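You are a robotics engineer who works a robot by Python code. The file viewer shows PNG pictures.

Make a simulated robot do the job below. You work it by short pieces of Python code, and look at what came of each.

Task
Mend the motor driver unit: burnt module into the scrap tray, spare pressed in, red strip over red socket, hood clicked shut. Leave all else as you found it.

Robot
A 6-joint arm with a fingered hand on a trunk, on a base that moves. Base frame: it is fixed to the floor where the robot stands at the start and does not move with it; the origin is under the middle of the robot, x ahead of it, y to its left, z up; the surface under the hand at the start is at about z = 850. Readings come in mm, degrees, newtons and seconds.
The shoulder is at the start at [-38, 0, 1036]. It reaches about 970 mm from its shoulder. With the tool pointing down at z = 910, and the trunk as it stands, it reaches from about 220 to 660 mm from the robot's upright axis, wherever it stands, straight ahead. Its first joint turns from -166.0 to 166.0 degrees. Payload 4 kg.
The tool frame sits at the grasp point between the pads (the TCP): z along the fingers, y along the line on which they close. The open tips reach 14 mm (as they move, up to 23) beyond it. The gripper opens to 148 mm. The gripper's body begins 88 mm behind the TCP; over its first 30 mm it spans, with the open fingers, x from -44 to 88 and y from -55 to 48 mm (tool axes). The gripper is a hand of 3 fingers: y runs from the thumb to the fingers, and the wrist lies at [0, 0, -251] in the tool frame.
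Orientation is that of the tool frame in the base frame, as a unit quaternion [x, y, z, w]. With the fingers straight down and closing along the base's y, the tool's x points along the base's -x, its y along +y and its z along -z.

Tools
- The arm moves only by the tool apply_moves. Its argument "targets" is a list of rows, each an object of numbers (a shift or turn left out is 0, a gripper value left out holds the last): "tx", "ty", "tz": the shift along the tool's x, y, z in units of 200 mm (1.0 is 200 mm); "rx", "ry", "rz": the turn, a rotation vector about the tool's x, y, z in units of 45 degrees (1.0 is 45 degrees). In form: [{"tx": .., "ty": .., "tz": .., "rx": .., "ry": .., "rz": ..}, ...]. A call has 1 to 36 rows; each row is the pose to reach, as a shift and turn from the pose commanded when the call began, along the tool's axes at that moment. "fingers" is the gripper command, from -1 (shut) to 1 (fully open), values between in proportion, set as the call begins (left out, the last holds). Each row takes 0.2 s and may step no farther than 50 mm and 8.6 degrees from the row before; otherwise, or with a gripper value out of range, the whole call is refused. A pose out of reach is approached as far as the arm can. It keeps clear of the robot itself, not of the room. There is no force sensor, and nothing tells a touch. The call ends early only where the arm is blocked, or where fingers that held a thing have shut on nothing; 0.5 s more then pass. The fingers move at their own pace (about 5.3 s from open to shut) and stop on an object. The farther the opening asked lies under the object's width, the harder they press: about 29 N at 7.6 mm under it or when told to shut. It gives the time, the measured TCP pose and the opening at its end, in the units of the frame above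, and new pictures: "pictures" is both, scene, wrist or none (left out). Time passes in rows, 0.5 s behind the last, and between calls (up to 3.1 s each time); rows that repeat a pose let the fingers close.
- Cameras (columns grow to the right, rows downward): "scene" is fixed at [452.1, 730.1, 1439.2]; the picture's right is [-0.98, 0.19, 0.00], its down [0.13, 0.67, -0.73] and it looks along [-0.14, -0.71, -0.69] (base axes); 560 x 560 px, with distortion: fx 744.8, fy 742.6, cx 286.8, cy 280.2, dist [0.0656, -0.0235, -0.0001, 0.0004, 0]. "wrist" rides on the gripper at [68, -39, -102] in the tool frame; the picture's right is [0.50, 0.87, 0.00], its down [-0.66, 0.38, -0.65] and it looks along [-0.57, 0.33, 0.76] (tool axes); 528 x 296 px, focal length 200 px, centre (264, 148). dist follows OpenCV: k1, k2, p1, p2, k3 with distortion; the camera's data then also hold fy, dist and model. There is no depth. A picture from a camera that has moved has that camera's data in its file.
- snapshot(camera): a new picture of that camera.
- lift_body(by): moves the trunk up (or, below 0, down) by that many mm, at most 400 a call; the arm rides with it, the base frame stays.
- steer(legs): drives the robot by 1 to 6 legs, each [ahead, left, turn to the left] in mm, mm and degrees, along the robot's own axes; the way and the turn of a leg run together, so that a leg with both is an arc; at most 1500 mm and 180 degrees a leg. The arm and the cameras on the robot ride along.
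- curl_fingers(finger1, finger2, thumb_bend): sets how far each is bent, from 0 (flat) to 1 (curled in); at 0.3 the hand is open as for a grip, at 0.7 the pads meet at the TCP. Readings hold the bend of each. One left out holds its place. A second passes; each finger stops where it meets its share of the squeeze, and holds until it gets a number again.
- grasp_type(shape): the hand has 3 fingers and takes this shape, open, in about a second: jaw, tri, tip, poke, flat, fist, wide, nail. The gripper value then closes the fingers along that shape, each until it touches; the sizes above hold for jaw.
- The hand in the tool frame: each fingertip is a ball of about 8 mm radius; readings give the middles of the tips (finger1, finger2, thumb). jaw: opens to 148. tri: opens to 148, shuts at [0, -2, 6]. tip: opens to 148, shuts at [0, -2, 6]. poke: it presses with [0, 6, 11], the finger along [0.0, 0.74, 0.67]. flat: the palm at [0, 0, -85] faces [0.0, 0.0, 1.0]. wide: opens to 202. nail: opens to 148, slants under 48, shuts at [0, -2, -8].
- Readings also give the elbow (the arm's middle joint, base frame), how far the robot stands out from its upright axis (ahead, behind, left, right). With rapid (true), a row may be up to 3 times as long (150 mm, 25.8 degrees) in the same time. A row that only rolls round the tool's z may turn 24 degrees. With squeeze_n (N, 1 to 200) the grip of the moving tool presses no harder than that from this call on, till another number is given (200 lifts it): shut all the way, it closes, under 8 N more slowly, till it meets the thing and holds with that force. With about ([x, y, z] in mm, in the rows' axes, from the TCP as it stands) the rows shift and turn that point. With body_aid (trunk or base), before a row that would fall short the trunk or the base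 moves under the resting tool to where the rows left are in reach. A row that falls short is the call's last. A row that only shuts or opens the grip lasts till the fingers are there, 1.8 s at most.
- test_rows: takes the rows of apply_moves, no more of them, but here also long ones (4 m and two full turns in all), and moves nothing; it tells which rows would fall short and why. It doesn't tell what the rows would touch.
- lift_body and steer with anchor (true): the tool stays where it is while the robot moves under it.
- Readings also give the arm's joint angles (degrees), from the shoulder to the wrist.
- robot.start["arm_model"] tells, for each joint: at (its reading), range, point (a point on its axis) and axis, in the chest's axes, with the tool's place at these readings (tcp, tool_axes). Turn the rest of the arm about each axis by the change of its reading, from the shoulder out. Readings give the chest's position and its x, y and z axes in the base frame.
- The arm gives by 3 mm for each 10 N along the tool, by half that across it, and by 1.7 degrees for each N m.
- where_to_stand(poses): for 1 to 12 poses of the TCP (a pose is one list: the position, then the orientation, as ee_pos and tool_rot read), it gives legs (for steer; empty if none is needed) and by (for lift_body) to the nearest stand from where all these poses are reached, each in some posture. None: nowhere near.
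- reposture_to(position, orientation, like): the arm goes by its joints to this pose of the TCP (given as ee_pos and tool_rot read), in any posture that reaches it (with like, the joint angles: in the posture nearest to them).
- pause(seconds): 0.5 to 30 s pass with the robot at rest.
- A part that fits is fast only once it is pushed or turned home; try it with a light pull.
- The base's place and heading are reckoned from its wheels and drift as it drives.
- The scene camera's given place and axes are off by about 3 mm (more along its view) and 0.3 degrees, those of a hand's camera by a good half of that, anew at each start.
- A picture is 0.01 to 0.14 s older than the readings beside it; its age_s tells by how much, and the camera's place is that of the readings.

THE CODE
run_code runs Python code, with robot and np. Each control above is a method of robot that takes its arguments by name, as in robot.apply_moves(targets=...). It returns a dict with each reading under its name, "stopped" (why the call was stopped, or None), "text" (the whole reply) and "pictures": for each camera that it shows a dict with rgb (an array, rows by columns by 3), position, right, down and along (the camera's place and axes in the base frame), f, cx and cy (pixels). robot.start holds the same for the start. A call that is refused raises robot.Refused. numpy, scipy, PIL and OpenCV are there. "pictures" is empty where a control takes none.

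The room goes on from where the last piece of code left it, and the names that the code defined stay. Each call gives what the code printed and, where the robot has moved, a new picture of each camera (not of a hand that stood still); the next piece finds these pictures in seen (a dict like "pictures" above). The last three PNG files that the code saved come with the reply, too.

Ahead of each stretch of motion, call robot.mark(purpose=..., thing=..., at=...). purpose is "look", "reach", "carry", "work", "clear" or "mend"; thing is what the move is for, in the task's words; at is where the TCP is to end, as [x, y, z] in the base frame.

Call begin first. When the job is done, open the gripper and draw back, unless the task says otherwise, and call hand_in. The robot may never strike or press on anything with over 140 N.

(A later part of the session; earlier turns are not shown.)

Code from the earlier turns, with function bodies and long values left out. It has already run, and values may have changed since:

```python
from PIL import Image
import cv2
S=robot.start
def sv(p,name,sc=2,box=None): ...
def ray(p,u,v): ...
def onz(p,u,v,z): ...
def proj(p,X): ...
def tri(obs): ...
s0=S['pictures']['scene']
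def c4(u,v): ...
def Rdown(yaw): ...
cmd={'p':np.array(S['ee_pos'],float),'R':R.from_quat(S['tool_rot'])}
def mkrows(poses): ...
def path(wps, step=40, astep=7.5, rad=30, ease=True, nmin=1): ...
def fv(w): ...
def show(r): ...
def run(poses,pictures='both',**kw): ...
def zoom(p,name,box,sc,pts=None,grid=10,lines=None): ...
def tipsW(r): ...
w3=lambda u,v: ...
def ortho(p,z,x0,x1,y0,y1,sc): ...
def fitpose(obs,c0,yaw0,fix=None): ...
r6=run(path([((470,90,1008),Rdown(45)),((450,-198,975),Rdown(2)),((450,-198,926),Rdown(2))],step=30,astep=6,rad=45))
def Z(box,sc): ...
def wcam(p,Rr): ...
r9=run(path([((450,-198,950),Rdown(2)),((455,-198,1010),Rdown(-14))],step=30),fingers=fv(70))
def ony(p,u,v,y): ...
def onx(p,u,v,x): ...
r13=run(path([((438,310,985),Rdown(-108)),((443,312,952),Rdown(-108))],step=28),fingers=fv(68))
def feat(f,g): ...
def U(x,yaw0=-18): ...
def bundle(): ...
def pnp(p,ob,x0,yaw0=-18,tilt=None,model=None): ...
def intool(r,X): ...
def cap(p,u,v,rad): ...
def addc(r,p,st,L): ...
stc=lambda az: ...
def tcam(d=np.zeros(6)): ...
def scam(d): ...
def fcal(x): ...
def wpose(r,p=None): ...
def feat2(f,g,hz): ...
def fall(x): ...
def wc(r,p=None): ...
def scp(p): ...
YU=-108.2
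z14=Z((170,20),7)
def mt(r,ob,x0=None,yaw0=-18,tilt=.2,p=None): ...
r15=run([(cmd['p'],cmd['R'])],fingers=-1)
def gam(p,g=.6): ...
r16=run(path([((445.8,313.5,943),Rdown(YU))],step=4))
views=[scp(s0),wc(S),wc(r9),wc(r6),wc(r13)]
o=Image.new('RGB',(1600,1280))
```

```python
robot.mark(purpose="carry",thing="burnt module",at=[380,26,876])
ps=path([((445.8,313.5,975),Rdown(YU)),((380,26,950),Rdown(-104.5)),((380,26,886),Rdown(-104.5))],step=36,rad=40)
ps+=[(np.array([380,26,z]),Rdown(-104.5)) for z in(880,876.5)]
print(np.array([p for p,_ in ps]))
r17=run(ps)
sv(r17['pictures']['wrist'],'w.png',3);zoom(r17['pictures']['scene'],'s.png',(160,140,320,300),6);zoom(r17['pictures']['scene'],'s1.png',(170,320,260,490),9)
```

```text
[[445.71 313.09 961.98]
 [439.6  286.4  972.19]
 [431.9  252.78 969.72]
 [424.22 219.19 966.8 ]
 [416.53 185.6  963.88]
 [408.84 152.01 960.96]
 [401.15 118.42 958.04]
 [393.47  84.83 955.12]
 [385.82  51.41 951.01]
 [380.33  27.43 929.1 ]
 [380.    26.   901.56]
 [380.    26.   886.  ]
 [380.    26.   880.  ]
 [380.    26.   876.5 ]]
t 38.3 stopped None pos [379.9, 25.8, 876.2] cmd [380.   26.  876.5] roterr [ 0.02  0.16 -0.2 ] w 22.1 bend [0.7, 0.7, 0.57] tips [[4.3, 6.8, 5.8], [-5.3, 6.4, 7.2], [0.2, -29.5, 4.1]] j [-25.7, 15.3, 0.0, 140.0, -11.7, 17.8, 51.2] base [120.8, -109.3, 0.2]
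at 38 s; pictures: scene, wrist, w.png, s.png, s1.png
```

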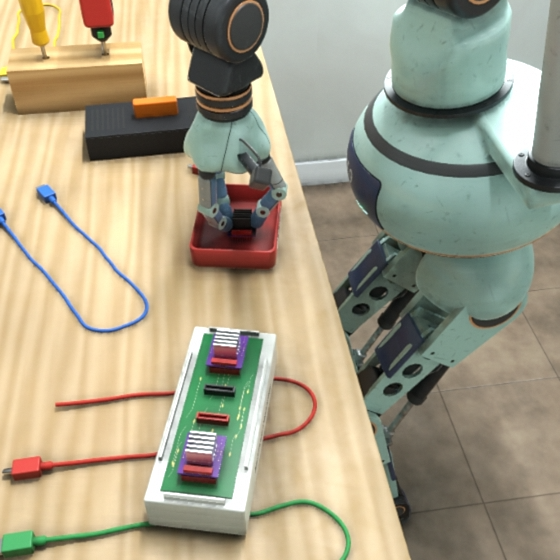

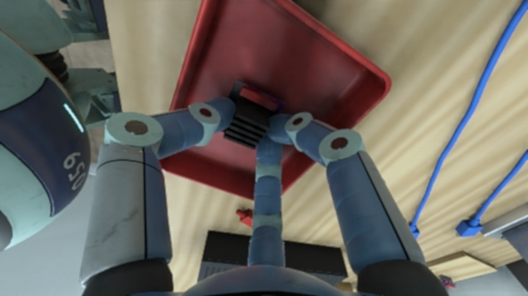

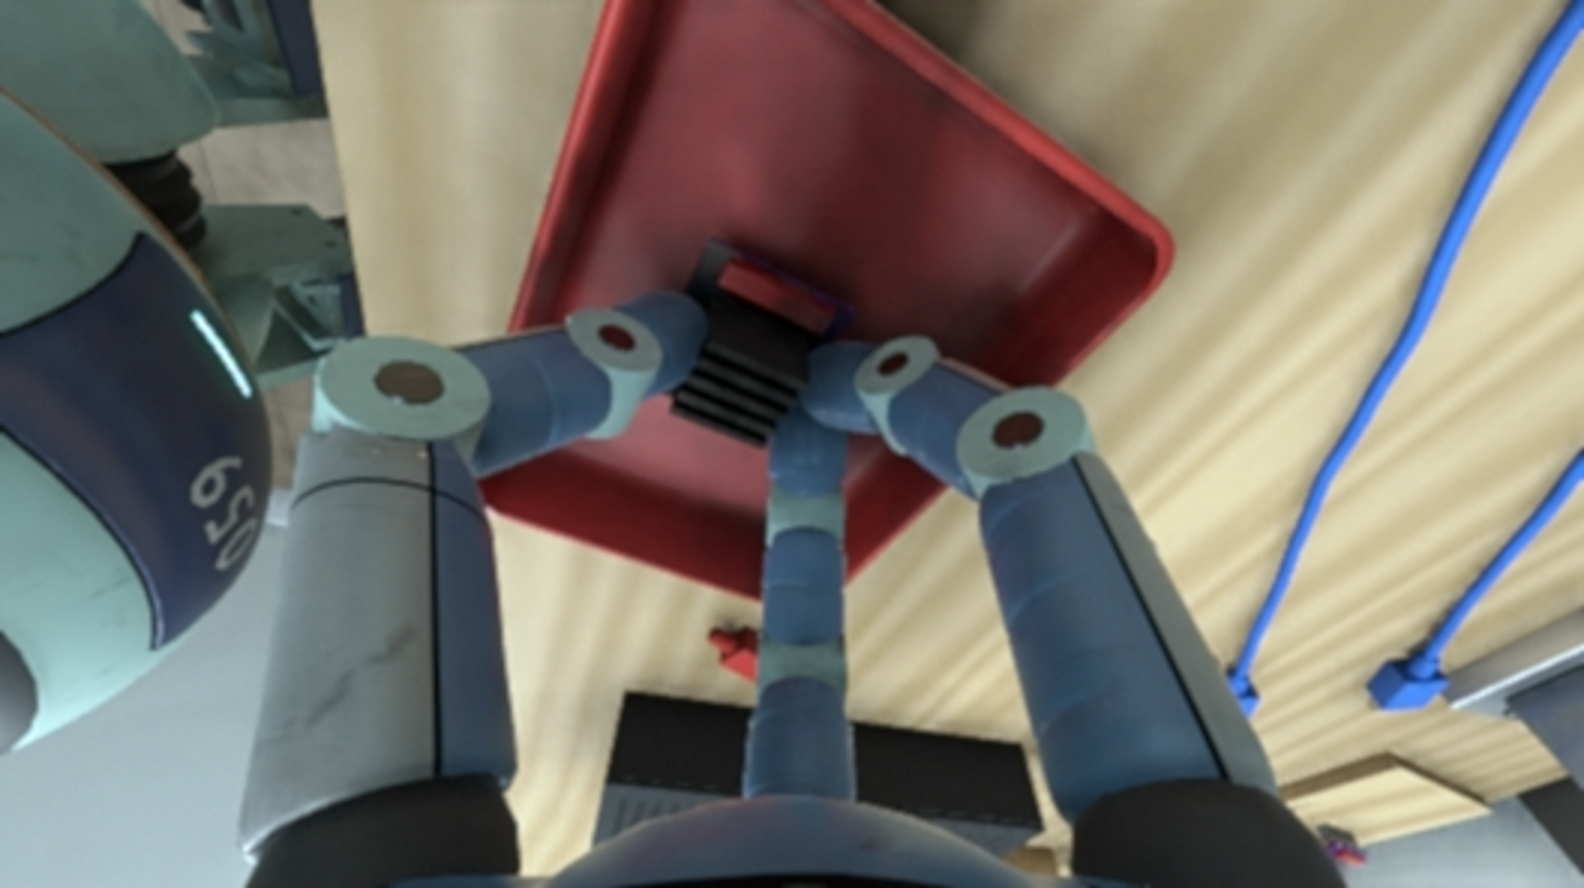

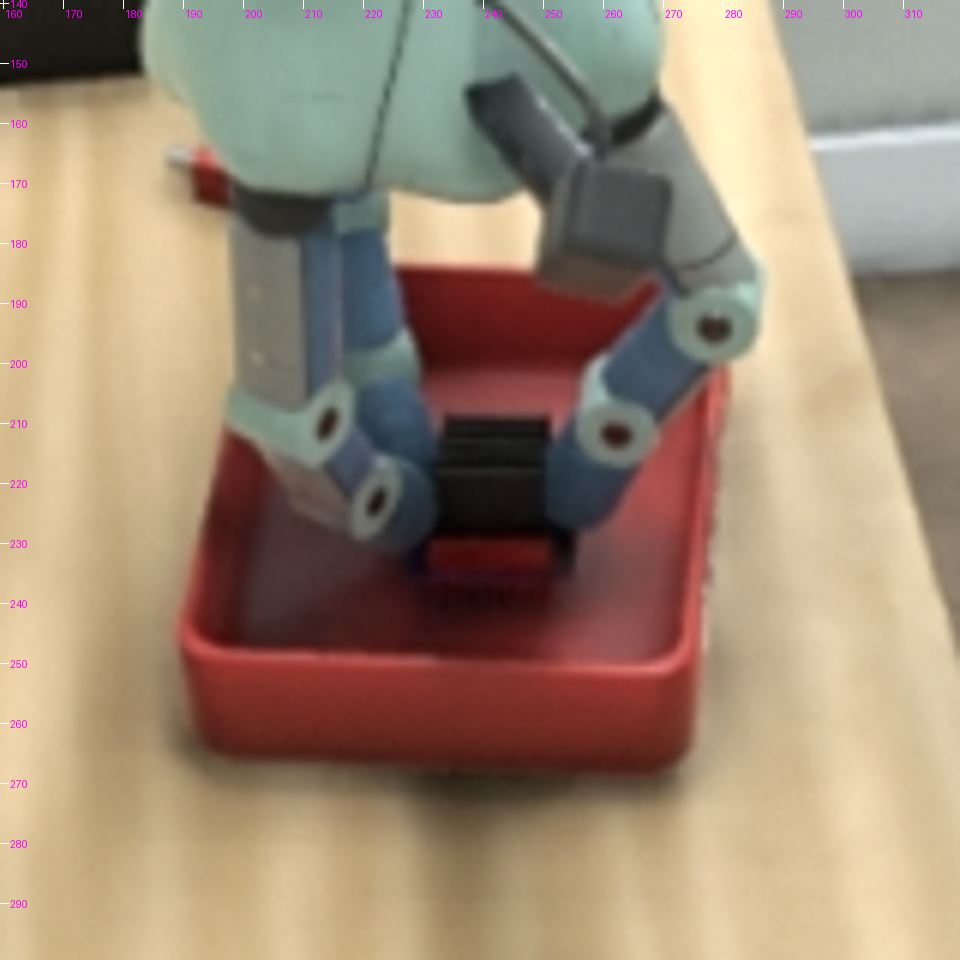

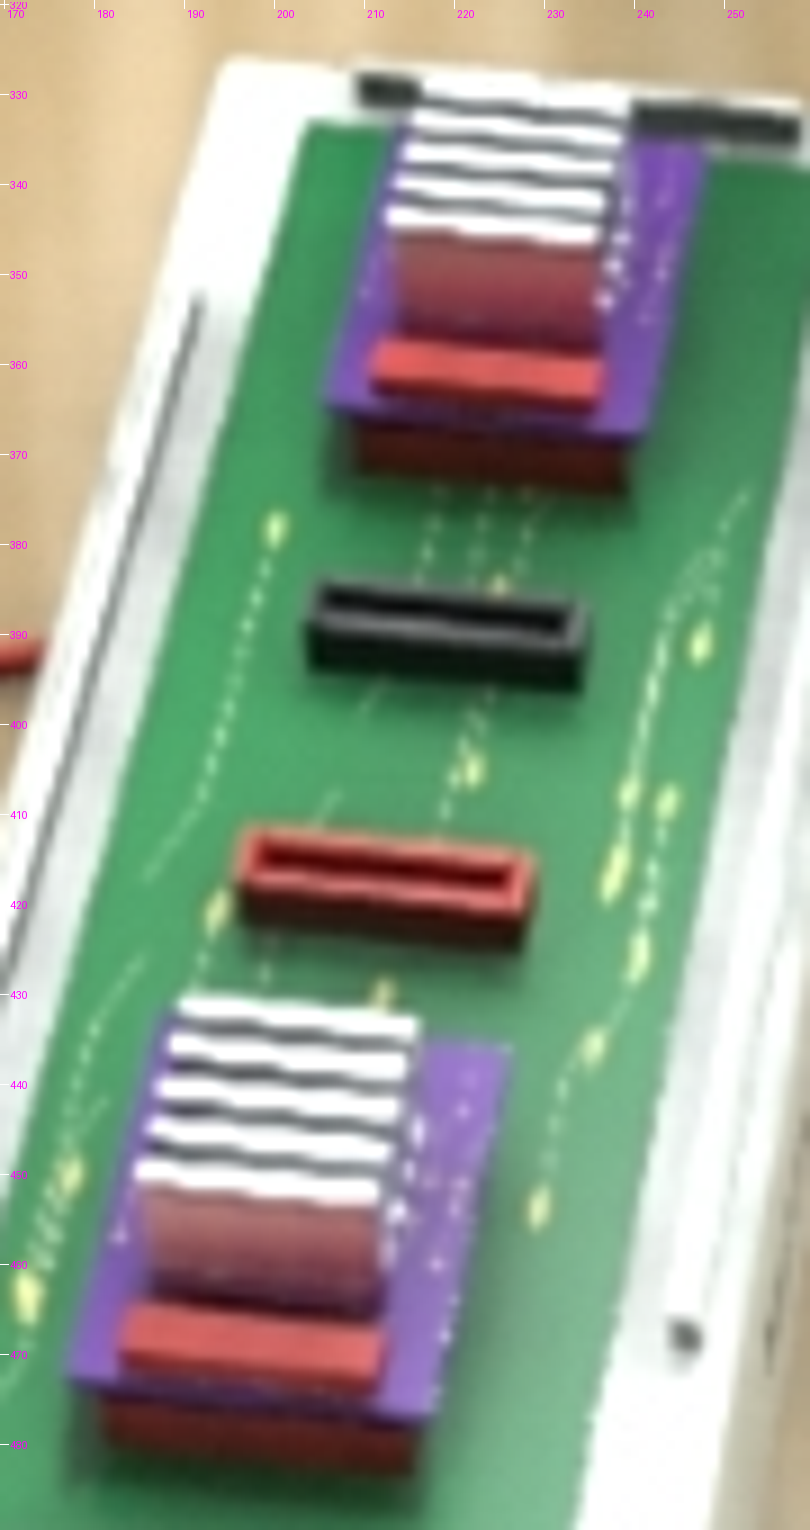

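```python
c9=wc(r9);c17=wc(r17);c6=wc(r6)
print('pad corner',tri([(c6,214,237),(c17,*w3(1395,765)),(wc(S),*w3(493,570))]))
print('spare',tri([(c9,213.5,206.5),(c17,*w3(1345,853))]))
print('batt',tri([(c9,*w3(886,752)),(wc(S),*w3(547,721))]),tri([(c9,*w3(912,710)),(wc(S),*w3(579,692))]))
print('yellow top',[ony(c9,*w3(178,778),-341)],'red top',[ony(c9,*w3(5,810),-320)])
print([onz(c9,*q,870) for q in[(208,199.5),(202.5,207.5),(225.5,206)]],[onz(c9,*q,860) for q in[(189.5,171.5),(173,199),(252,196),(239,220)]])
zoom(r17['pictures']['wrist'],'w.png',(410,230,528,296),8)
ps=path([((380,26,965),Rdown(-104.5)),((660,-185,975),Rdown(-80)),((755,-215,945),Rdown(-73))],step=45,rad=50)
print(robot.test_rows(targets=mkrows(ps+[((785,-215,882),Rdown(-73))]))['text'])
```

```text
pad corner (array([ 732.99, -124.49,  856.28]), [2.3, 2.0, 2.2])
spare (array([ 787.3 , -218.36,  862.03]), [3.3, 3.3])
batt (array([746.12, -52.7 , 946.38]), [2.7, 2.7]) (array([725.04, -41.28, 930.15]), [0.2, 0.2])
yellow top [array([ 612.66, -341.  , 1040.86])] red top [array([ 531.24, -320.  , 1072.46])]
[array([ 746.26, -233.44,  870.  ]), array([ 779.01, -241.77,  870.  ]), array([ 759.68, -195.42,  870.  ])] [array([ 682.14, -275.69,  860.  ]), array([ 780.34, -305.58,  860.  ]), array([ 723.39, -147.06,  860.  ]), array([ 825.62, -153.92,  860.  ])]
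every row is in reach
fingertips at the last pose, as now bent (base frame): [[791.0, -207.0, 876.0], [794.0, -217.0, 875.0], [758.0, -222.0, 878.0]]
at 38 s; pictures: scene, wrist, w.png
```

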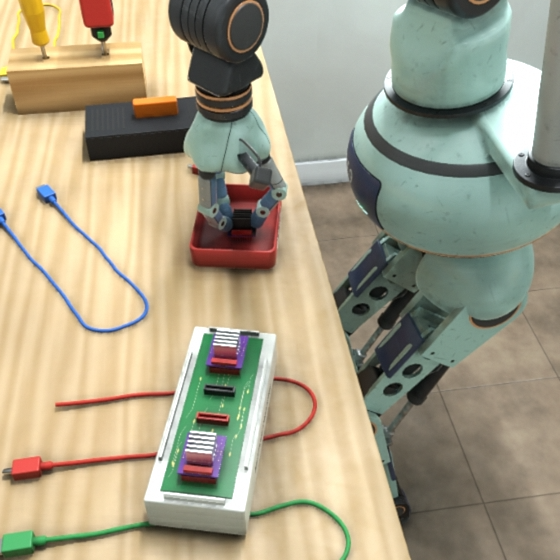

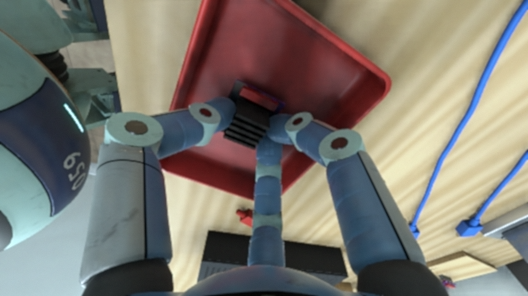

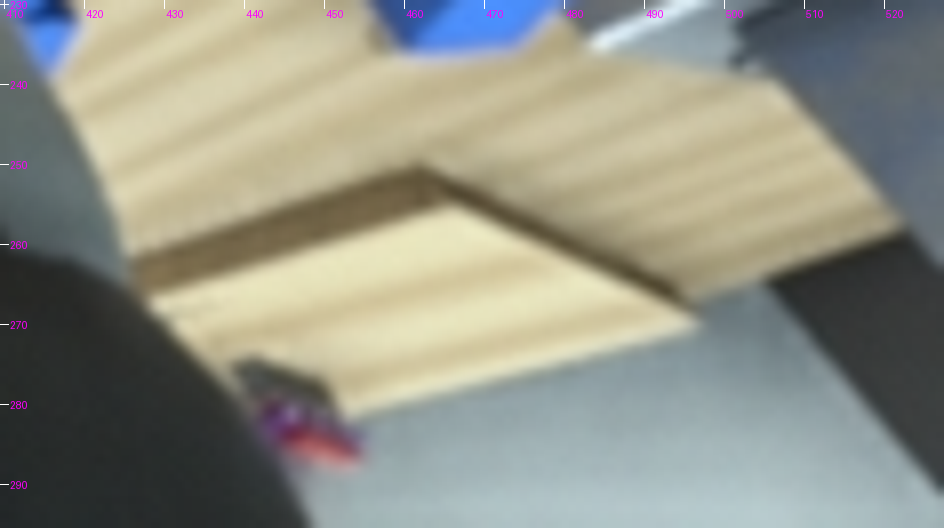

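```python
robot.mark(purpose="clear",thing="burnt module",at=[380,26,915])
r18=run([(cmd['p'],cmd['R'])],fingers=fv(50),pictures='none')
r18=run(path([((379,26,918),Rdown(-104.5))],step=22),pictures='both')
robot.mark(purpose="reach",thing="spare module",at=[783,-216,882])
r19=run(path([((385,22,968),Rdown(-103)),((660,-182,975),Rdown(-81)),((770,-214,940),Rdown(-73))],step=45,rad=50),fingers=fv(68))
sv(r19['pictures']['wrist'],'w.png',3);zoom(gam(r19['pictures']['wrist'],.8),'w1.png',(220,40,320,130),12)
```

```text
t 39.5 stopped None pos [380.1, 25.9, 876.4] cmd [380.   26.  876.5] roterr [ 0.09  0.07 -0.04] w 49.7 bend [0.56, 0.56, 0.57] tips [[29.0, 17.7, 6.6], [-28.6, 17.4, 6.1], [0.0, -33.2, 5.8]] j [-25.7, 15.3, 0.0, 140.0, -11.7, 17.9, 51.2] base [120.8, -109.3, 0.2]
t 40.3 stopped None pos [379.1, 25.2, 918.7] cmd [379.  26. 918.] roterr [ 0.    0.   -0.04] w 49.4 bend [0.57, 0.56, 0.57] tips [[29.0, 17.7, 6.6], [-28.6, 17.4, 6.1], [0.0, -33.2, 5.8]] j [-26.3, 7.9, 0.0, 139.5, -8.4, 25.6, 48.3] base [120.8, -109.3, 0.2]
t 43.3 stopped None pos [771.6, -212.3, 939.1] cmd [ 770. -214.  940.] roterr [ 0.23  0.12 -0.17] w 67.3 bend [0.52, 0.52, 0.52] tips [[36.1, 21.5, 5.6], [-35.6, 21.2, 6.0], [0.4, -41.1, 5.6]] j [8.8, 53.4, 0.0, 46.6, 1.5, 72.2, -26.1] base [120.8, -109.3, 0.2]
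at 43 s; pictures: scene, wrist, w.png, w1.png
```

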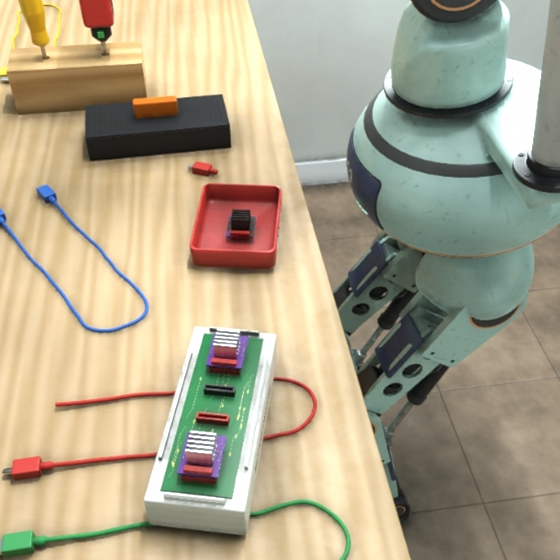

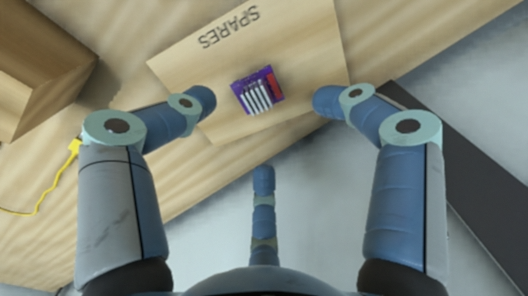

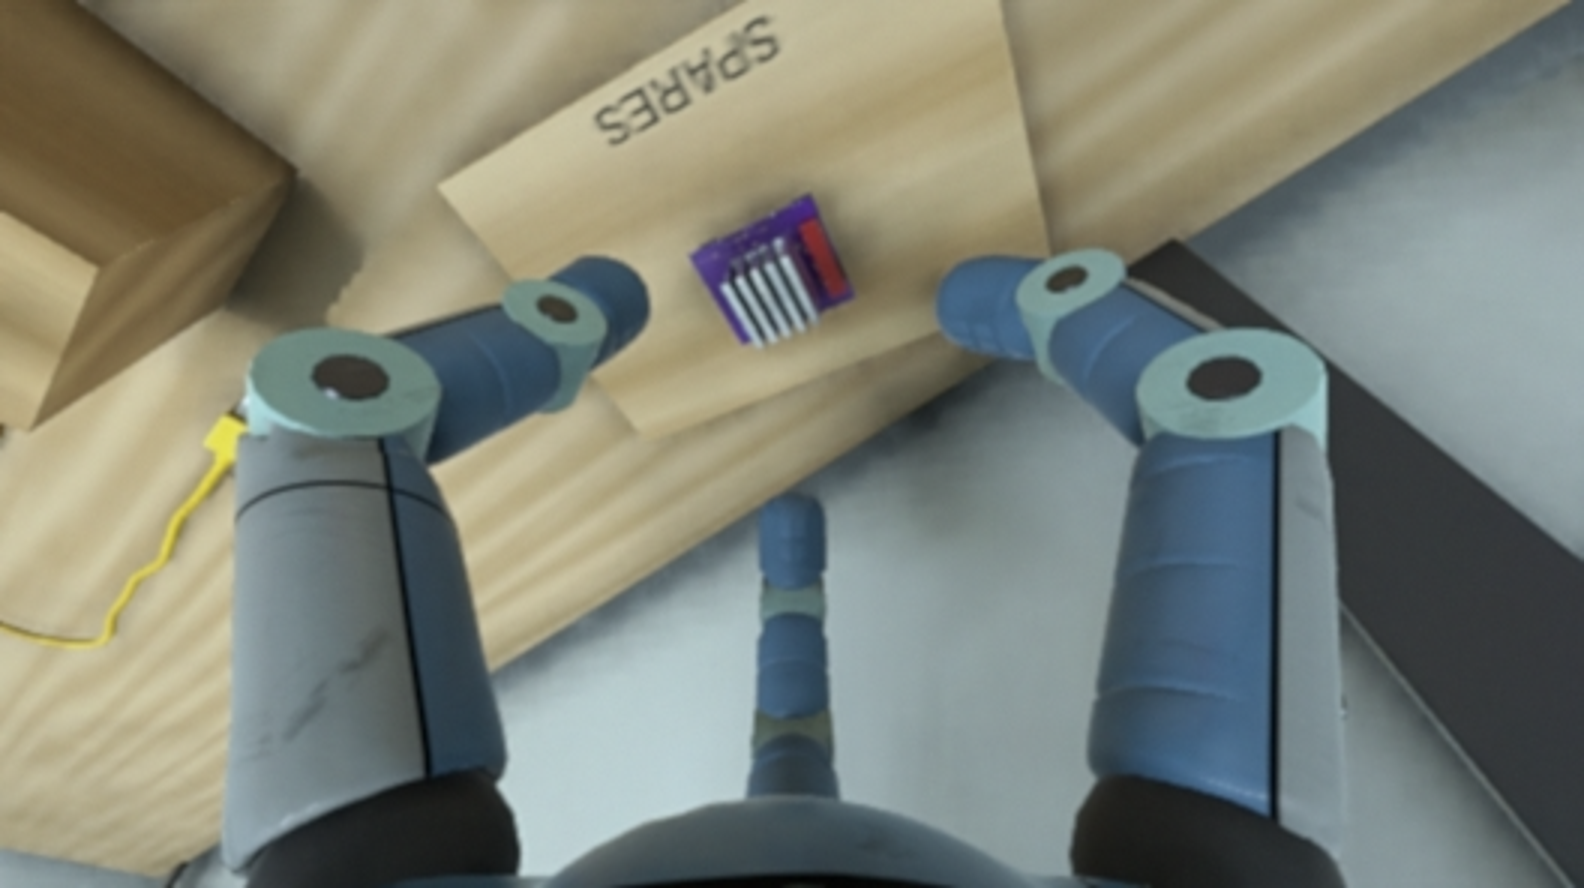

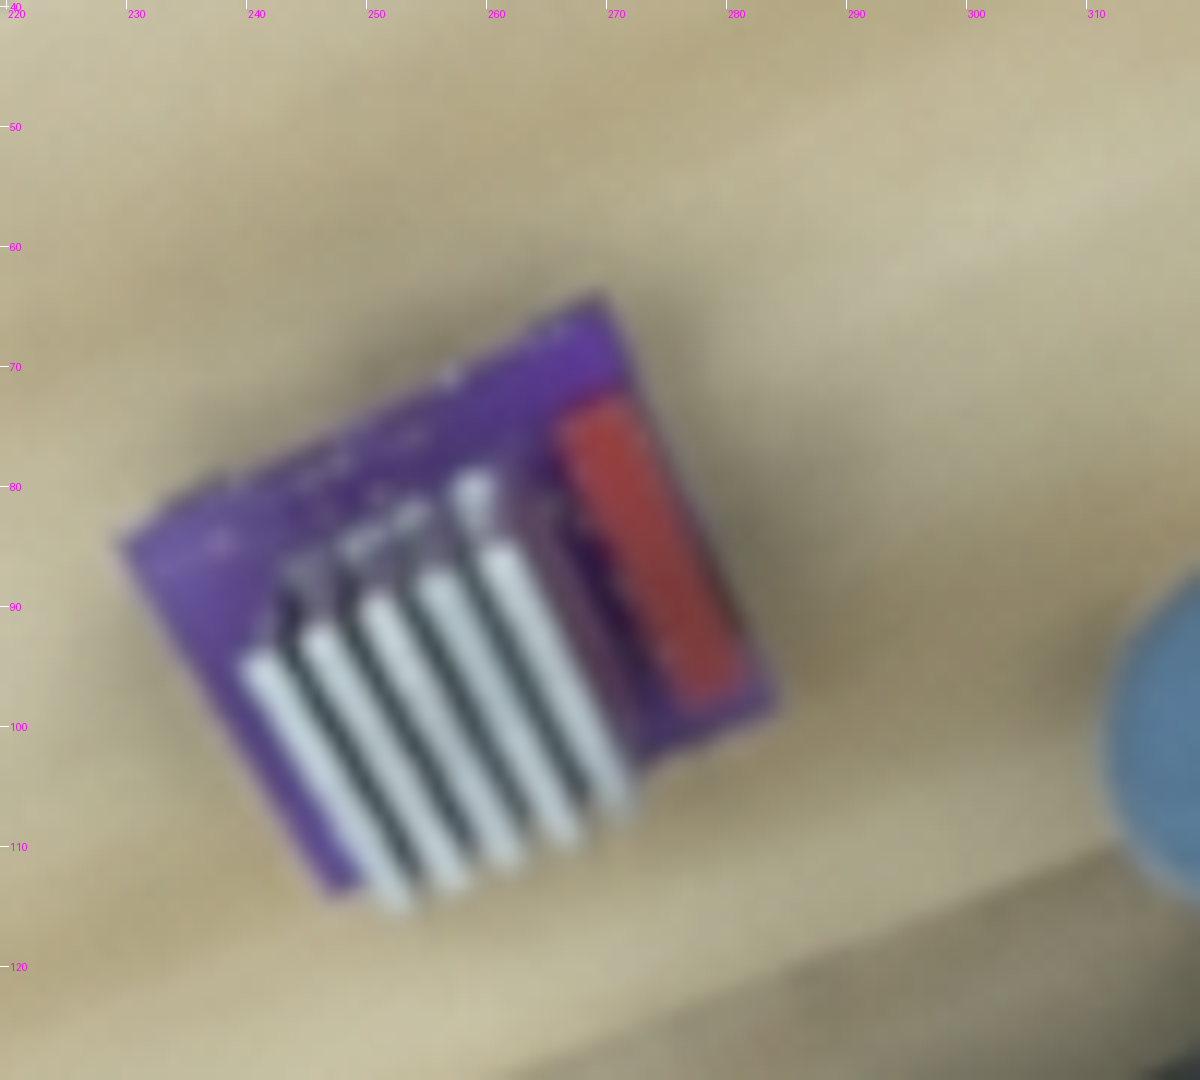

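```python
z19=Z((220,40),12)
OB19=[(('p',0,-1,-1),z19(112,545)),(('p',0,-1,1),z19(603,290)),(('p',0,1,1),z19(787,710)),(('p',0,1,-1),z19(328,906)),
(('h',0,-1,-1),z19(238,661)),(('h',0,-1,1),z19(510,536)),(('h',0,1,1),z19(640,815)),(('h',0,1,-1),z19(388,922))]
x19=mt(r19,OB19,x0=(770,-218,870))
c19=wc(r19)
for a_,b_ in[((208,199.5),z19(112,545)),((202.5,207.5),z19(328,906)),((225.5,206),z19(603,290))]: print(tri([(c9,*a_),(c19,*b_)]))
print('pad',tri([(c9,189.5,171.5),(c19,*w3(437,187))]))
```

```text
world [ 768.33 -218.07  871.91    0.04   -0.04    0.5 ] rms 0.31 in tool [-4.3  -4.39 67.39] rel rot(unit axes) [ -0.25  -0.27 -34.34] tcp [ 771.52 -213.    939.32]
(array([ 747.31, -233.25,  869.16]), [0.3, 0.3])
(array([ 778.83, -242.28,  870.52]), [0.6, 0.6])
(array([ 758.35, -194.69,  870.52]), [0.8, 0.8])
pad (array([ 685.33, -276.09,  857.19]), [0.2, 0.2])
at 43 s; pictures: none, as the robot has not moved
```

```python
YS=-107.5
r20=run(path([((778.8,-222.7,908),Rdown(YS)),((778.8,-222.7,883.5),Rdown(YS))],step=14,astep=8,rad=8),fingers=fv(60))
zoom(gam(r20['pictures']['wrist'],.8),'w1.png',(190,60,320,170),10)
```

```text
t 45.2 stopped None pos [779.1, -221.7, 882.7] cmd [ 778.8 -222.7  883.5] roterr [ 0.18 -0.44  0.09] w 58.6 bend [0.54, 0.54, 0.54] tips [[33.3, 18.1, 6.3], [-33.1, 19.3, 5.8], [0.2, -36.8, 6.0]] j [9.4, 59.1, 0.0, 44.3, 1.6, 68.3, 7.4] base [120.8, -109.3, 0.2]
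at 45 s; pictures: scene, wrist, w1.png
```

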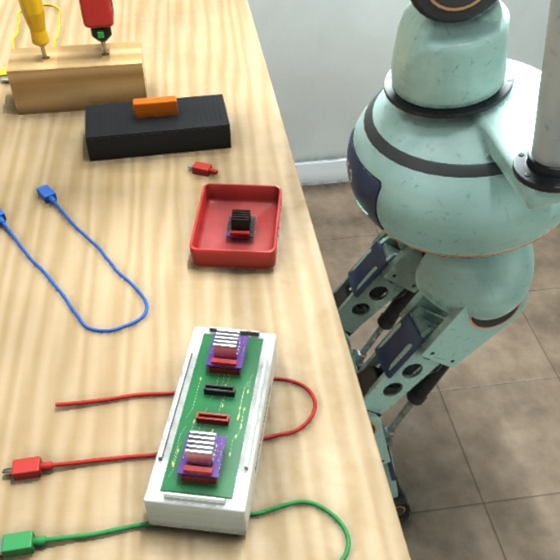

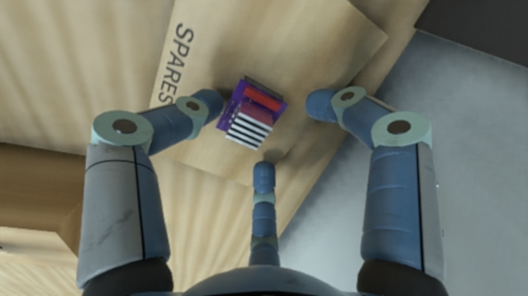

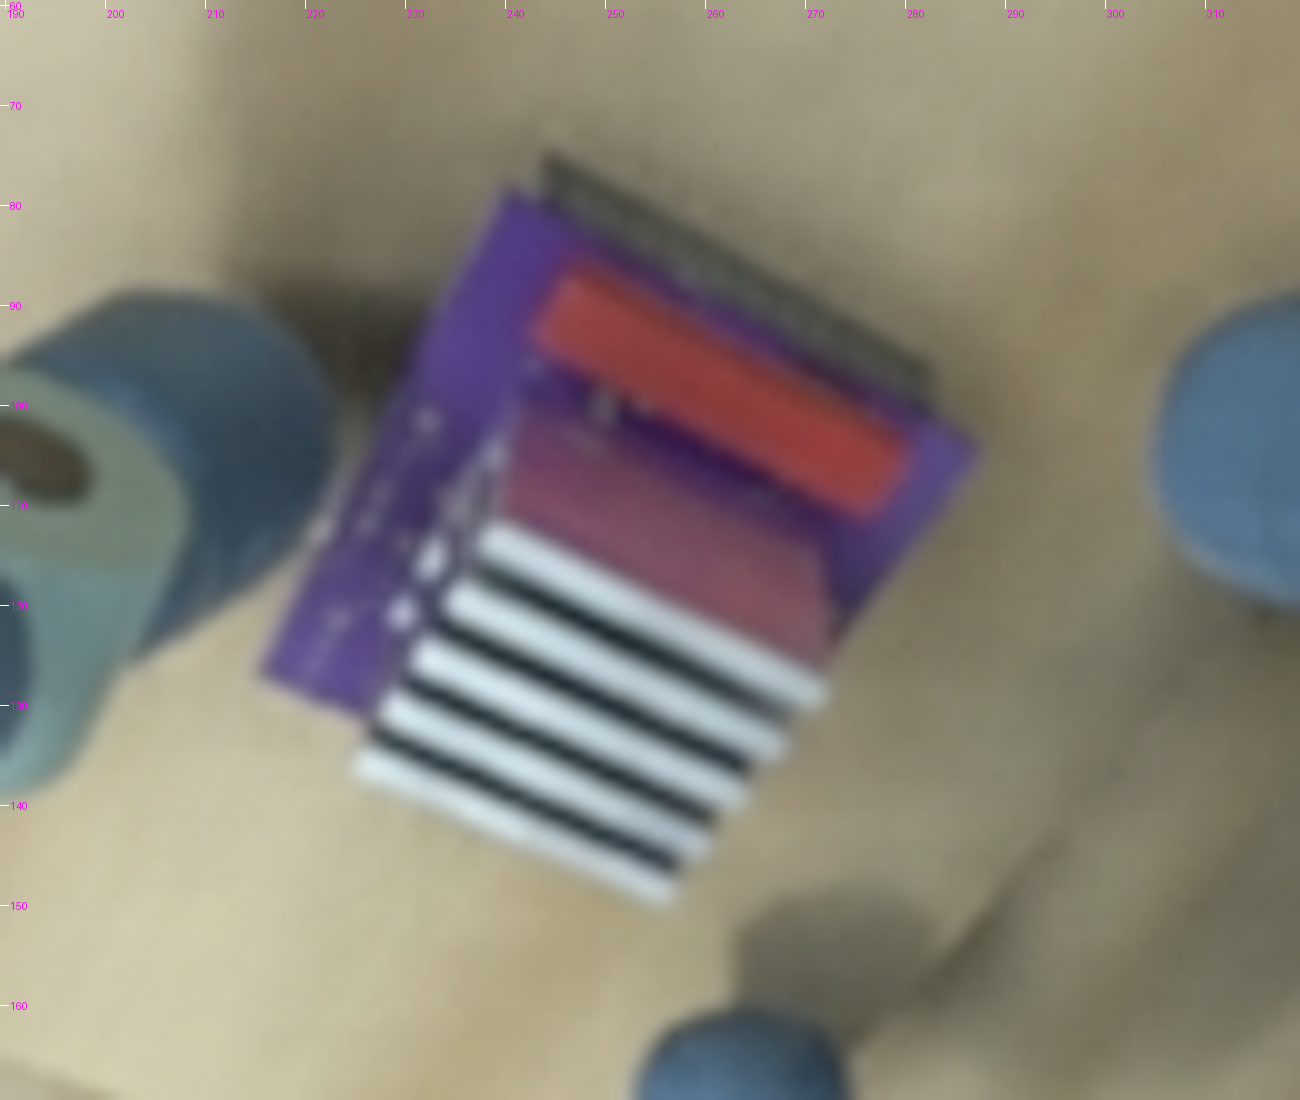

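```python
z20=Z((190,60),10)
OB20=[(('p',0,-1,-1),z20(253,675)),(('p',0,-1,1),z20(503,192)),(('p',0,1,1),z20(984,453)),
(('h',0,-1,-1),z20(346,775)),(('h',0,-1,1),z20(489,516)),(('h',0,1,1),z20(836,686)),(('h',0,1,-1),z20(665,912))]
x20=mt(r20,OB20,x0=(770,-218,870))
OB15=[(('p',1,-1,-1),z14(571,208)),(('p',1,1,-1),z14(930,429)),(('p',0,1,1),z14(806,590)),(('p',0,-1,1),z14(464,414)),(('p',-1,1,1),z14(524,989)),(('p',-1,-1,-1),z14(123,1094)),
(('h',1,-1,-1),z14(708,197)),(('h',1,1,-1),z14(986,372)),(('h',1,1,1),z14(1197,86)),(('h',-1,-1,1),z14(219,1069)),(('h',-1,1,1),z14(422,1140)),(('h',-1,-1,-1),z14(162,1181)),(('g',0,-1,-1),z14(40,1024)),(('g',0,1,-1),z14(455,1170))]
x15=mt(r15,OB15,tilt=.5)
```

```text
world [ 768.87 -218.31  869.38    0.07   -0.08    0.36] rms 0.23 in tool [  0.86 -11.55  13.08] rel rot(unit axes) [-0.24  0.2  -0.24] tcp [ 779.55 -222.63  882.51]
world [434.35 316.6  904.69  -0.28  -0.01  -0.18] rms 0.33 in tool [ -0.11 -13.17  13.4 ] rel rot(unit axes) [-0.21  0.36 -0.11] tcp [446.83 312.66 918.18]
at 45 s; pictures: none, as the robot has not moved
```

```python
p=cmd['p']+cmd['R'].apply([0.8,1.0,0.6])
r21=run([(p,cmd['R'])]*9,fingers=-1)
zoom(gam(r21['pictures']['wrist'],.8),'w1.png',(190,60,320,170),10)
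```

```text
t 47.5 stopped None pos [782.4, -220.9, 885.5] cmd [ 779.99 -222.24  882.9 ] roterr [ 0.2  -0.28  0.25] w 25.3 bend [0.68, 0.67, 0.57] tips [[8.0, 5.4, 6.8], [-10.0, 5.6, 7.0], [0.2, -33.7, 6.1]] j [9.4, 59.6, 0.0, 43.3, 1.7, 68.8, 7.4] base [120.8, -109.3, 0.2]
at 47 s; pictures: scene, wrist, w1.png
```

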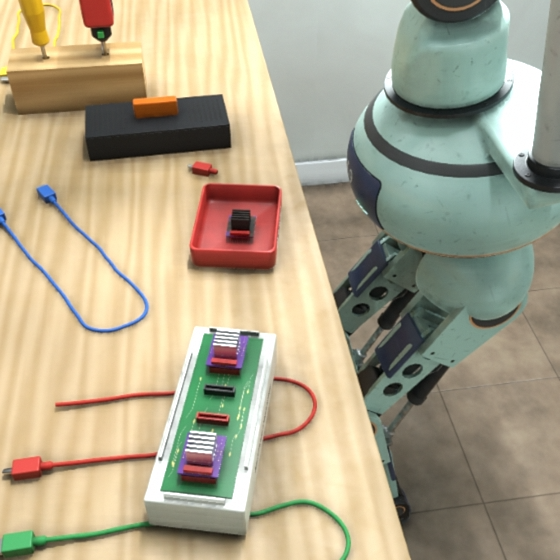

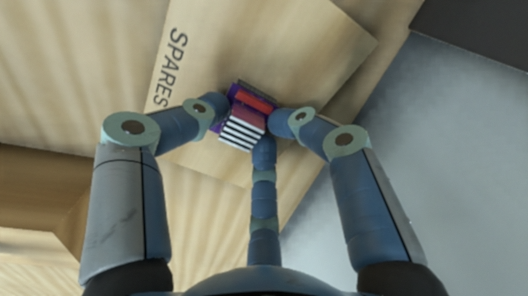

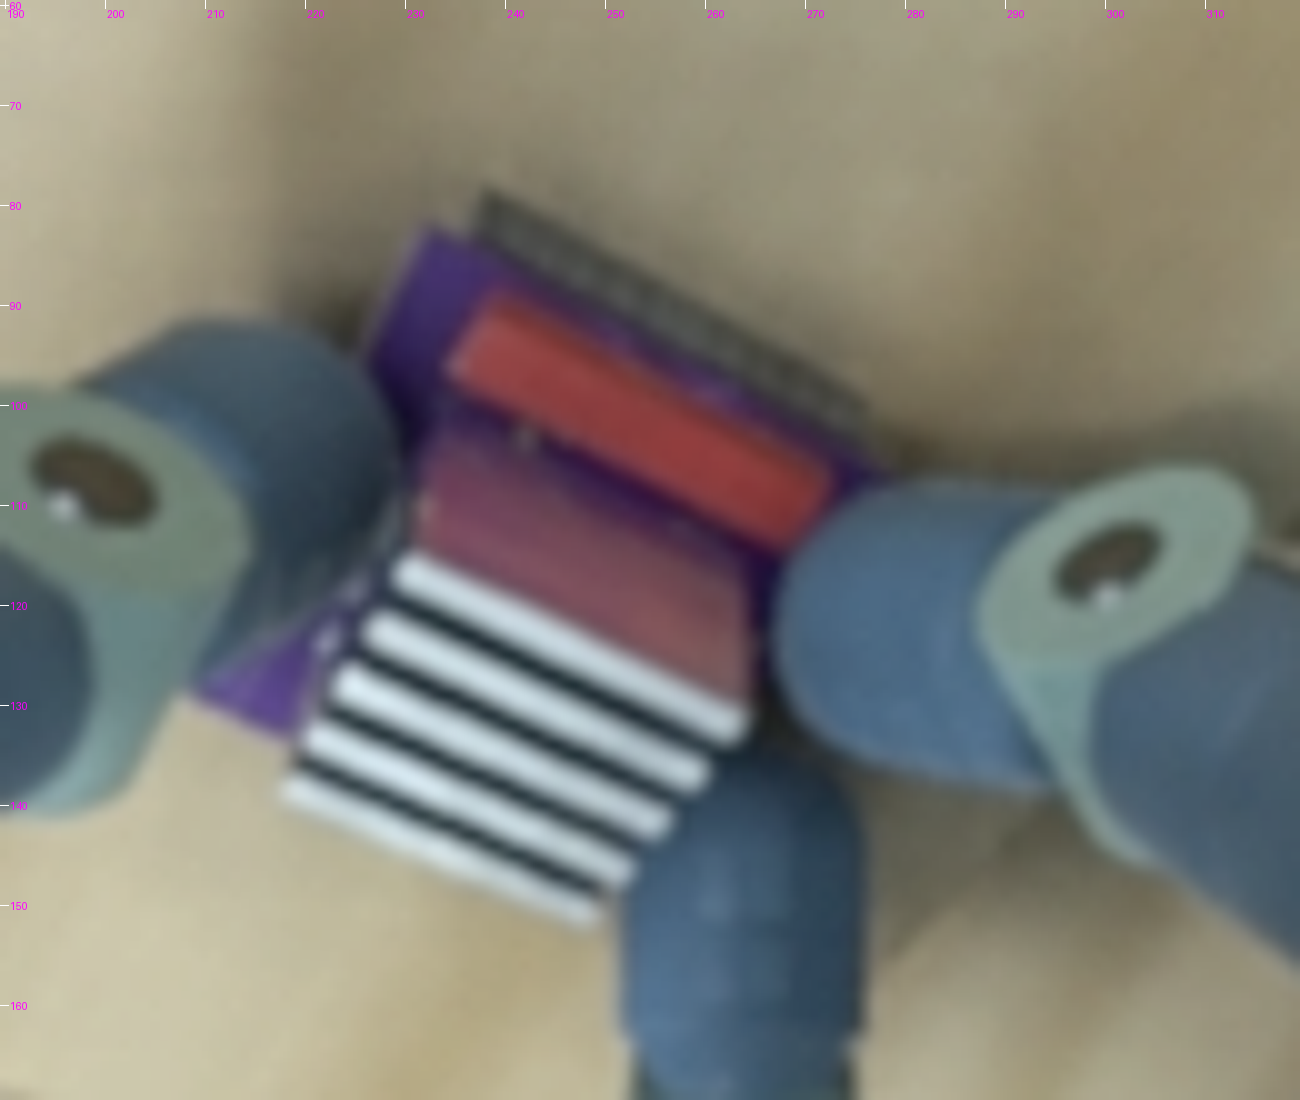

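```python
OB21=[(('p',0,-1,-1),z20(180,697)),(('p',0,-1,1),z20(426,231)),
(('h',0,-1,-1),z20(273,799)),(('h',0,-1,1),z20(406,550)),(('h',0,1,1),z20(755,718)),(('h',0,1,-1),z20(590,932))]
x21=mt(r21,OB21,x0=(770,-218,870),tilt=1)
q=robot.snapshot(camera='wrist');print(q.keys())
zoom(gam(q['pictures']['wrist'],.8),'w1.png',(190,60,320,170),10)
print(tri([(wc(r21),377,42),(wc(r20),387,37)]),onz(wc(r21),377,42,858),onz(wc(r20),387,37,858))
```

```text
world [ 767.32 -220.79  870.49    0.27    0.12   -0.25] rms 0.23 in tool [ -3.74 -14.66  13.52] rel rot(unit axes) [-0.05  0.32 -0.96] tcp [ 782.36 -221.64  884.08]
dict_keys(['stopped', 'text', 'taken', 'pictures'])
(array([ 805.4 , -153.43,  910.7 ]), [0.8, 0.8]) [ 835.48 -159.75  858.  ] [ 835.97 -157.15  858.  ]
at 47 s; pictures: w1.png
```

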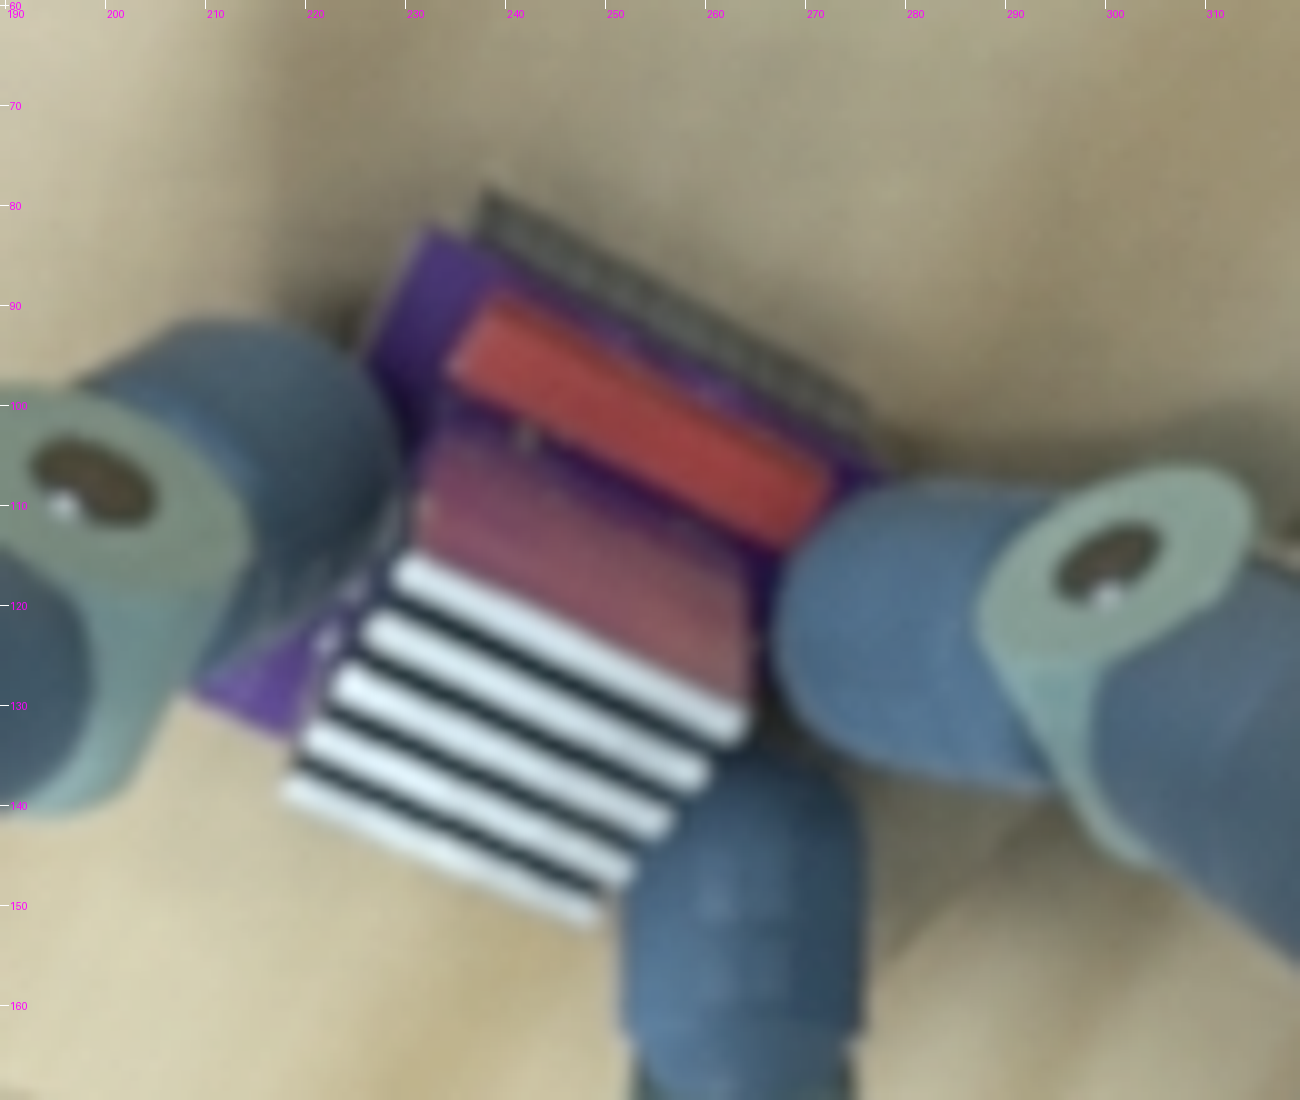

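```python
def gray(im): return cv2.cvtColor(np.array(im),cv2.COLOR_RGB2GRAY).astype(np.float32)
def orth2(p,z,x0,x1,y0,y1,sc):
    xs=np.arange(x1,x0,-1/sc);ys=np.arange(y1,y0,-1/sc)
    X,Y=np.meshgrid(xs,ys,indexing='ij');q=proj(p,np.stack([X.ravel(),Y.ravel(),np.full(X.size,z)],1)).reshape(*X.shape,2).astype(np.float32)
    return cv2.remap(p['rgb'],q[...,0],q[...,1],cv2.INTER_CUBIC)
ca,cb,cc_=wc(r20),wc(r21),wc(r19)
for box in[(705,745,-205,-160),(810,845,-180,-145)]:
    A=gray(orth2(ca,858,*box,4))
    for c_ in(cb,cc_):
        B=gray(orth2(c_,858,*box,4))
        wm=np.eye(2,3,dtype=np.float32);k,wm=cv2.findTransformECC(A,B,wm,cv2.MOTION_TRANSLATION,(3,100,1e-5),None,9);print(box,k,'dx,dy',-wm[1,2]/4,-wm[0,2]/4)
o=Image.new('RGB',(1440,760))
for i,p in enumerate([ca,cb]): o.paste(ortho(p,858,670,860,-290,-110,4),(720*i,0))
o.save('o.png')
```

```text
(705, 745, -205, -160) 0.9334202319608685 dx,dy 0.39643502 0.34068364
(705, 745, -205, -160) 0.5847048867638813 dx,dy 0.71474 -0.7268605
(810, 845, -180, -145) 0.7359840659111131 dx,dy 3.628901 -3.7501948
(810, 845, -180, -145) 0.26363659312790483 dx,dy -0.9544982 0.91259485
at 47 s; pictures: o.png
```

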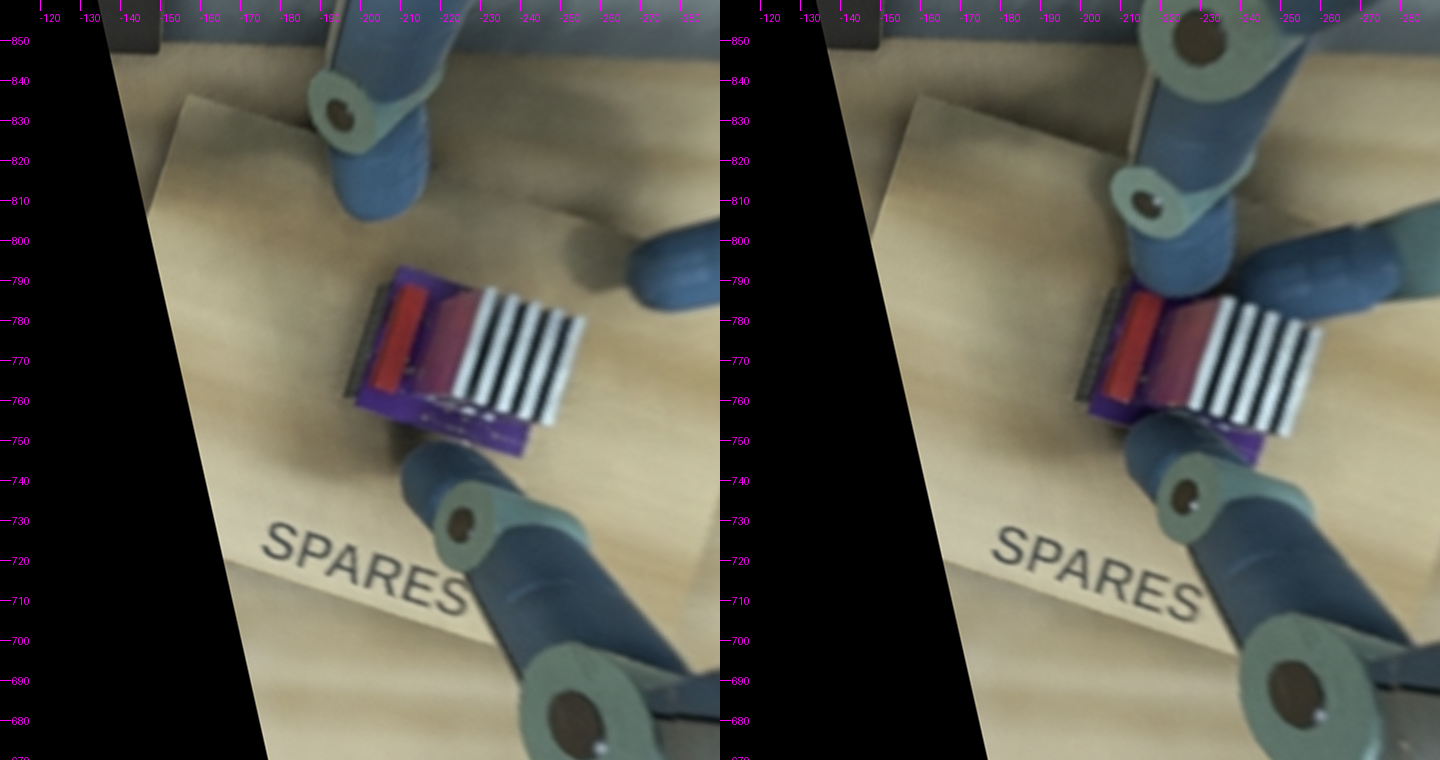

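```python
robot.mark(purpose="mend",thing="spare module",at=[779,-223,886])
r22=run([(cmd['p'],cmd['R']),(cmd['p']+[0,0,1.5],cmd['R']),(np.array([779.0,-223.2,885.9]),cmd['R'])],fingers=fv(56))
zoom(gam(r22['pictures']['wrist'],.8),'w1.png',(190,60,320,170),10)
```

```text
t 49.2 stopped None pos [780.4, -222.0, 885.6] cmd [ 779.  -223.2  885.9] roterr [ 0.14 -0.18  0.25] w 55.5 bend [0.55, 0.55, 0.55] tips [[31.9, 17.8, 5.9], [-30.4, 17.6, 5.3], [-0.5, -35.6, 6.7]] j [9.4, 59.1, 0.0, 44.0, 1.6, 68.6, 7.4] base [120.8, -109.3, 0.2]
at 49 s; pictures: scene, wrist, w1.png
```

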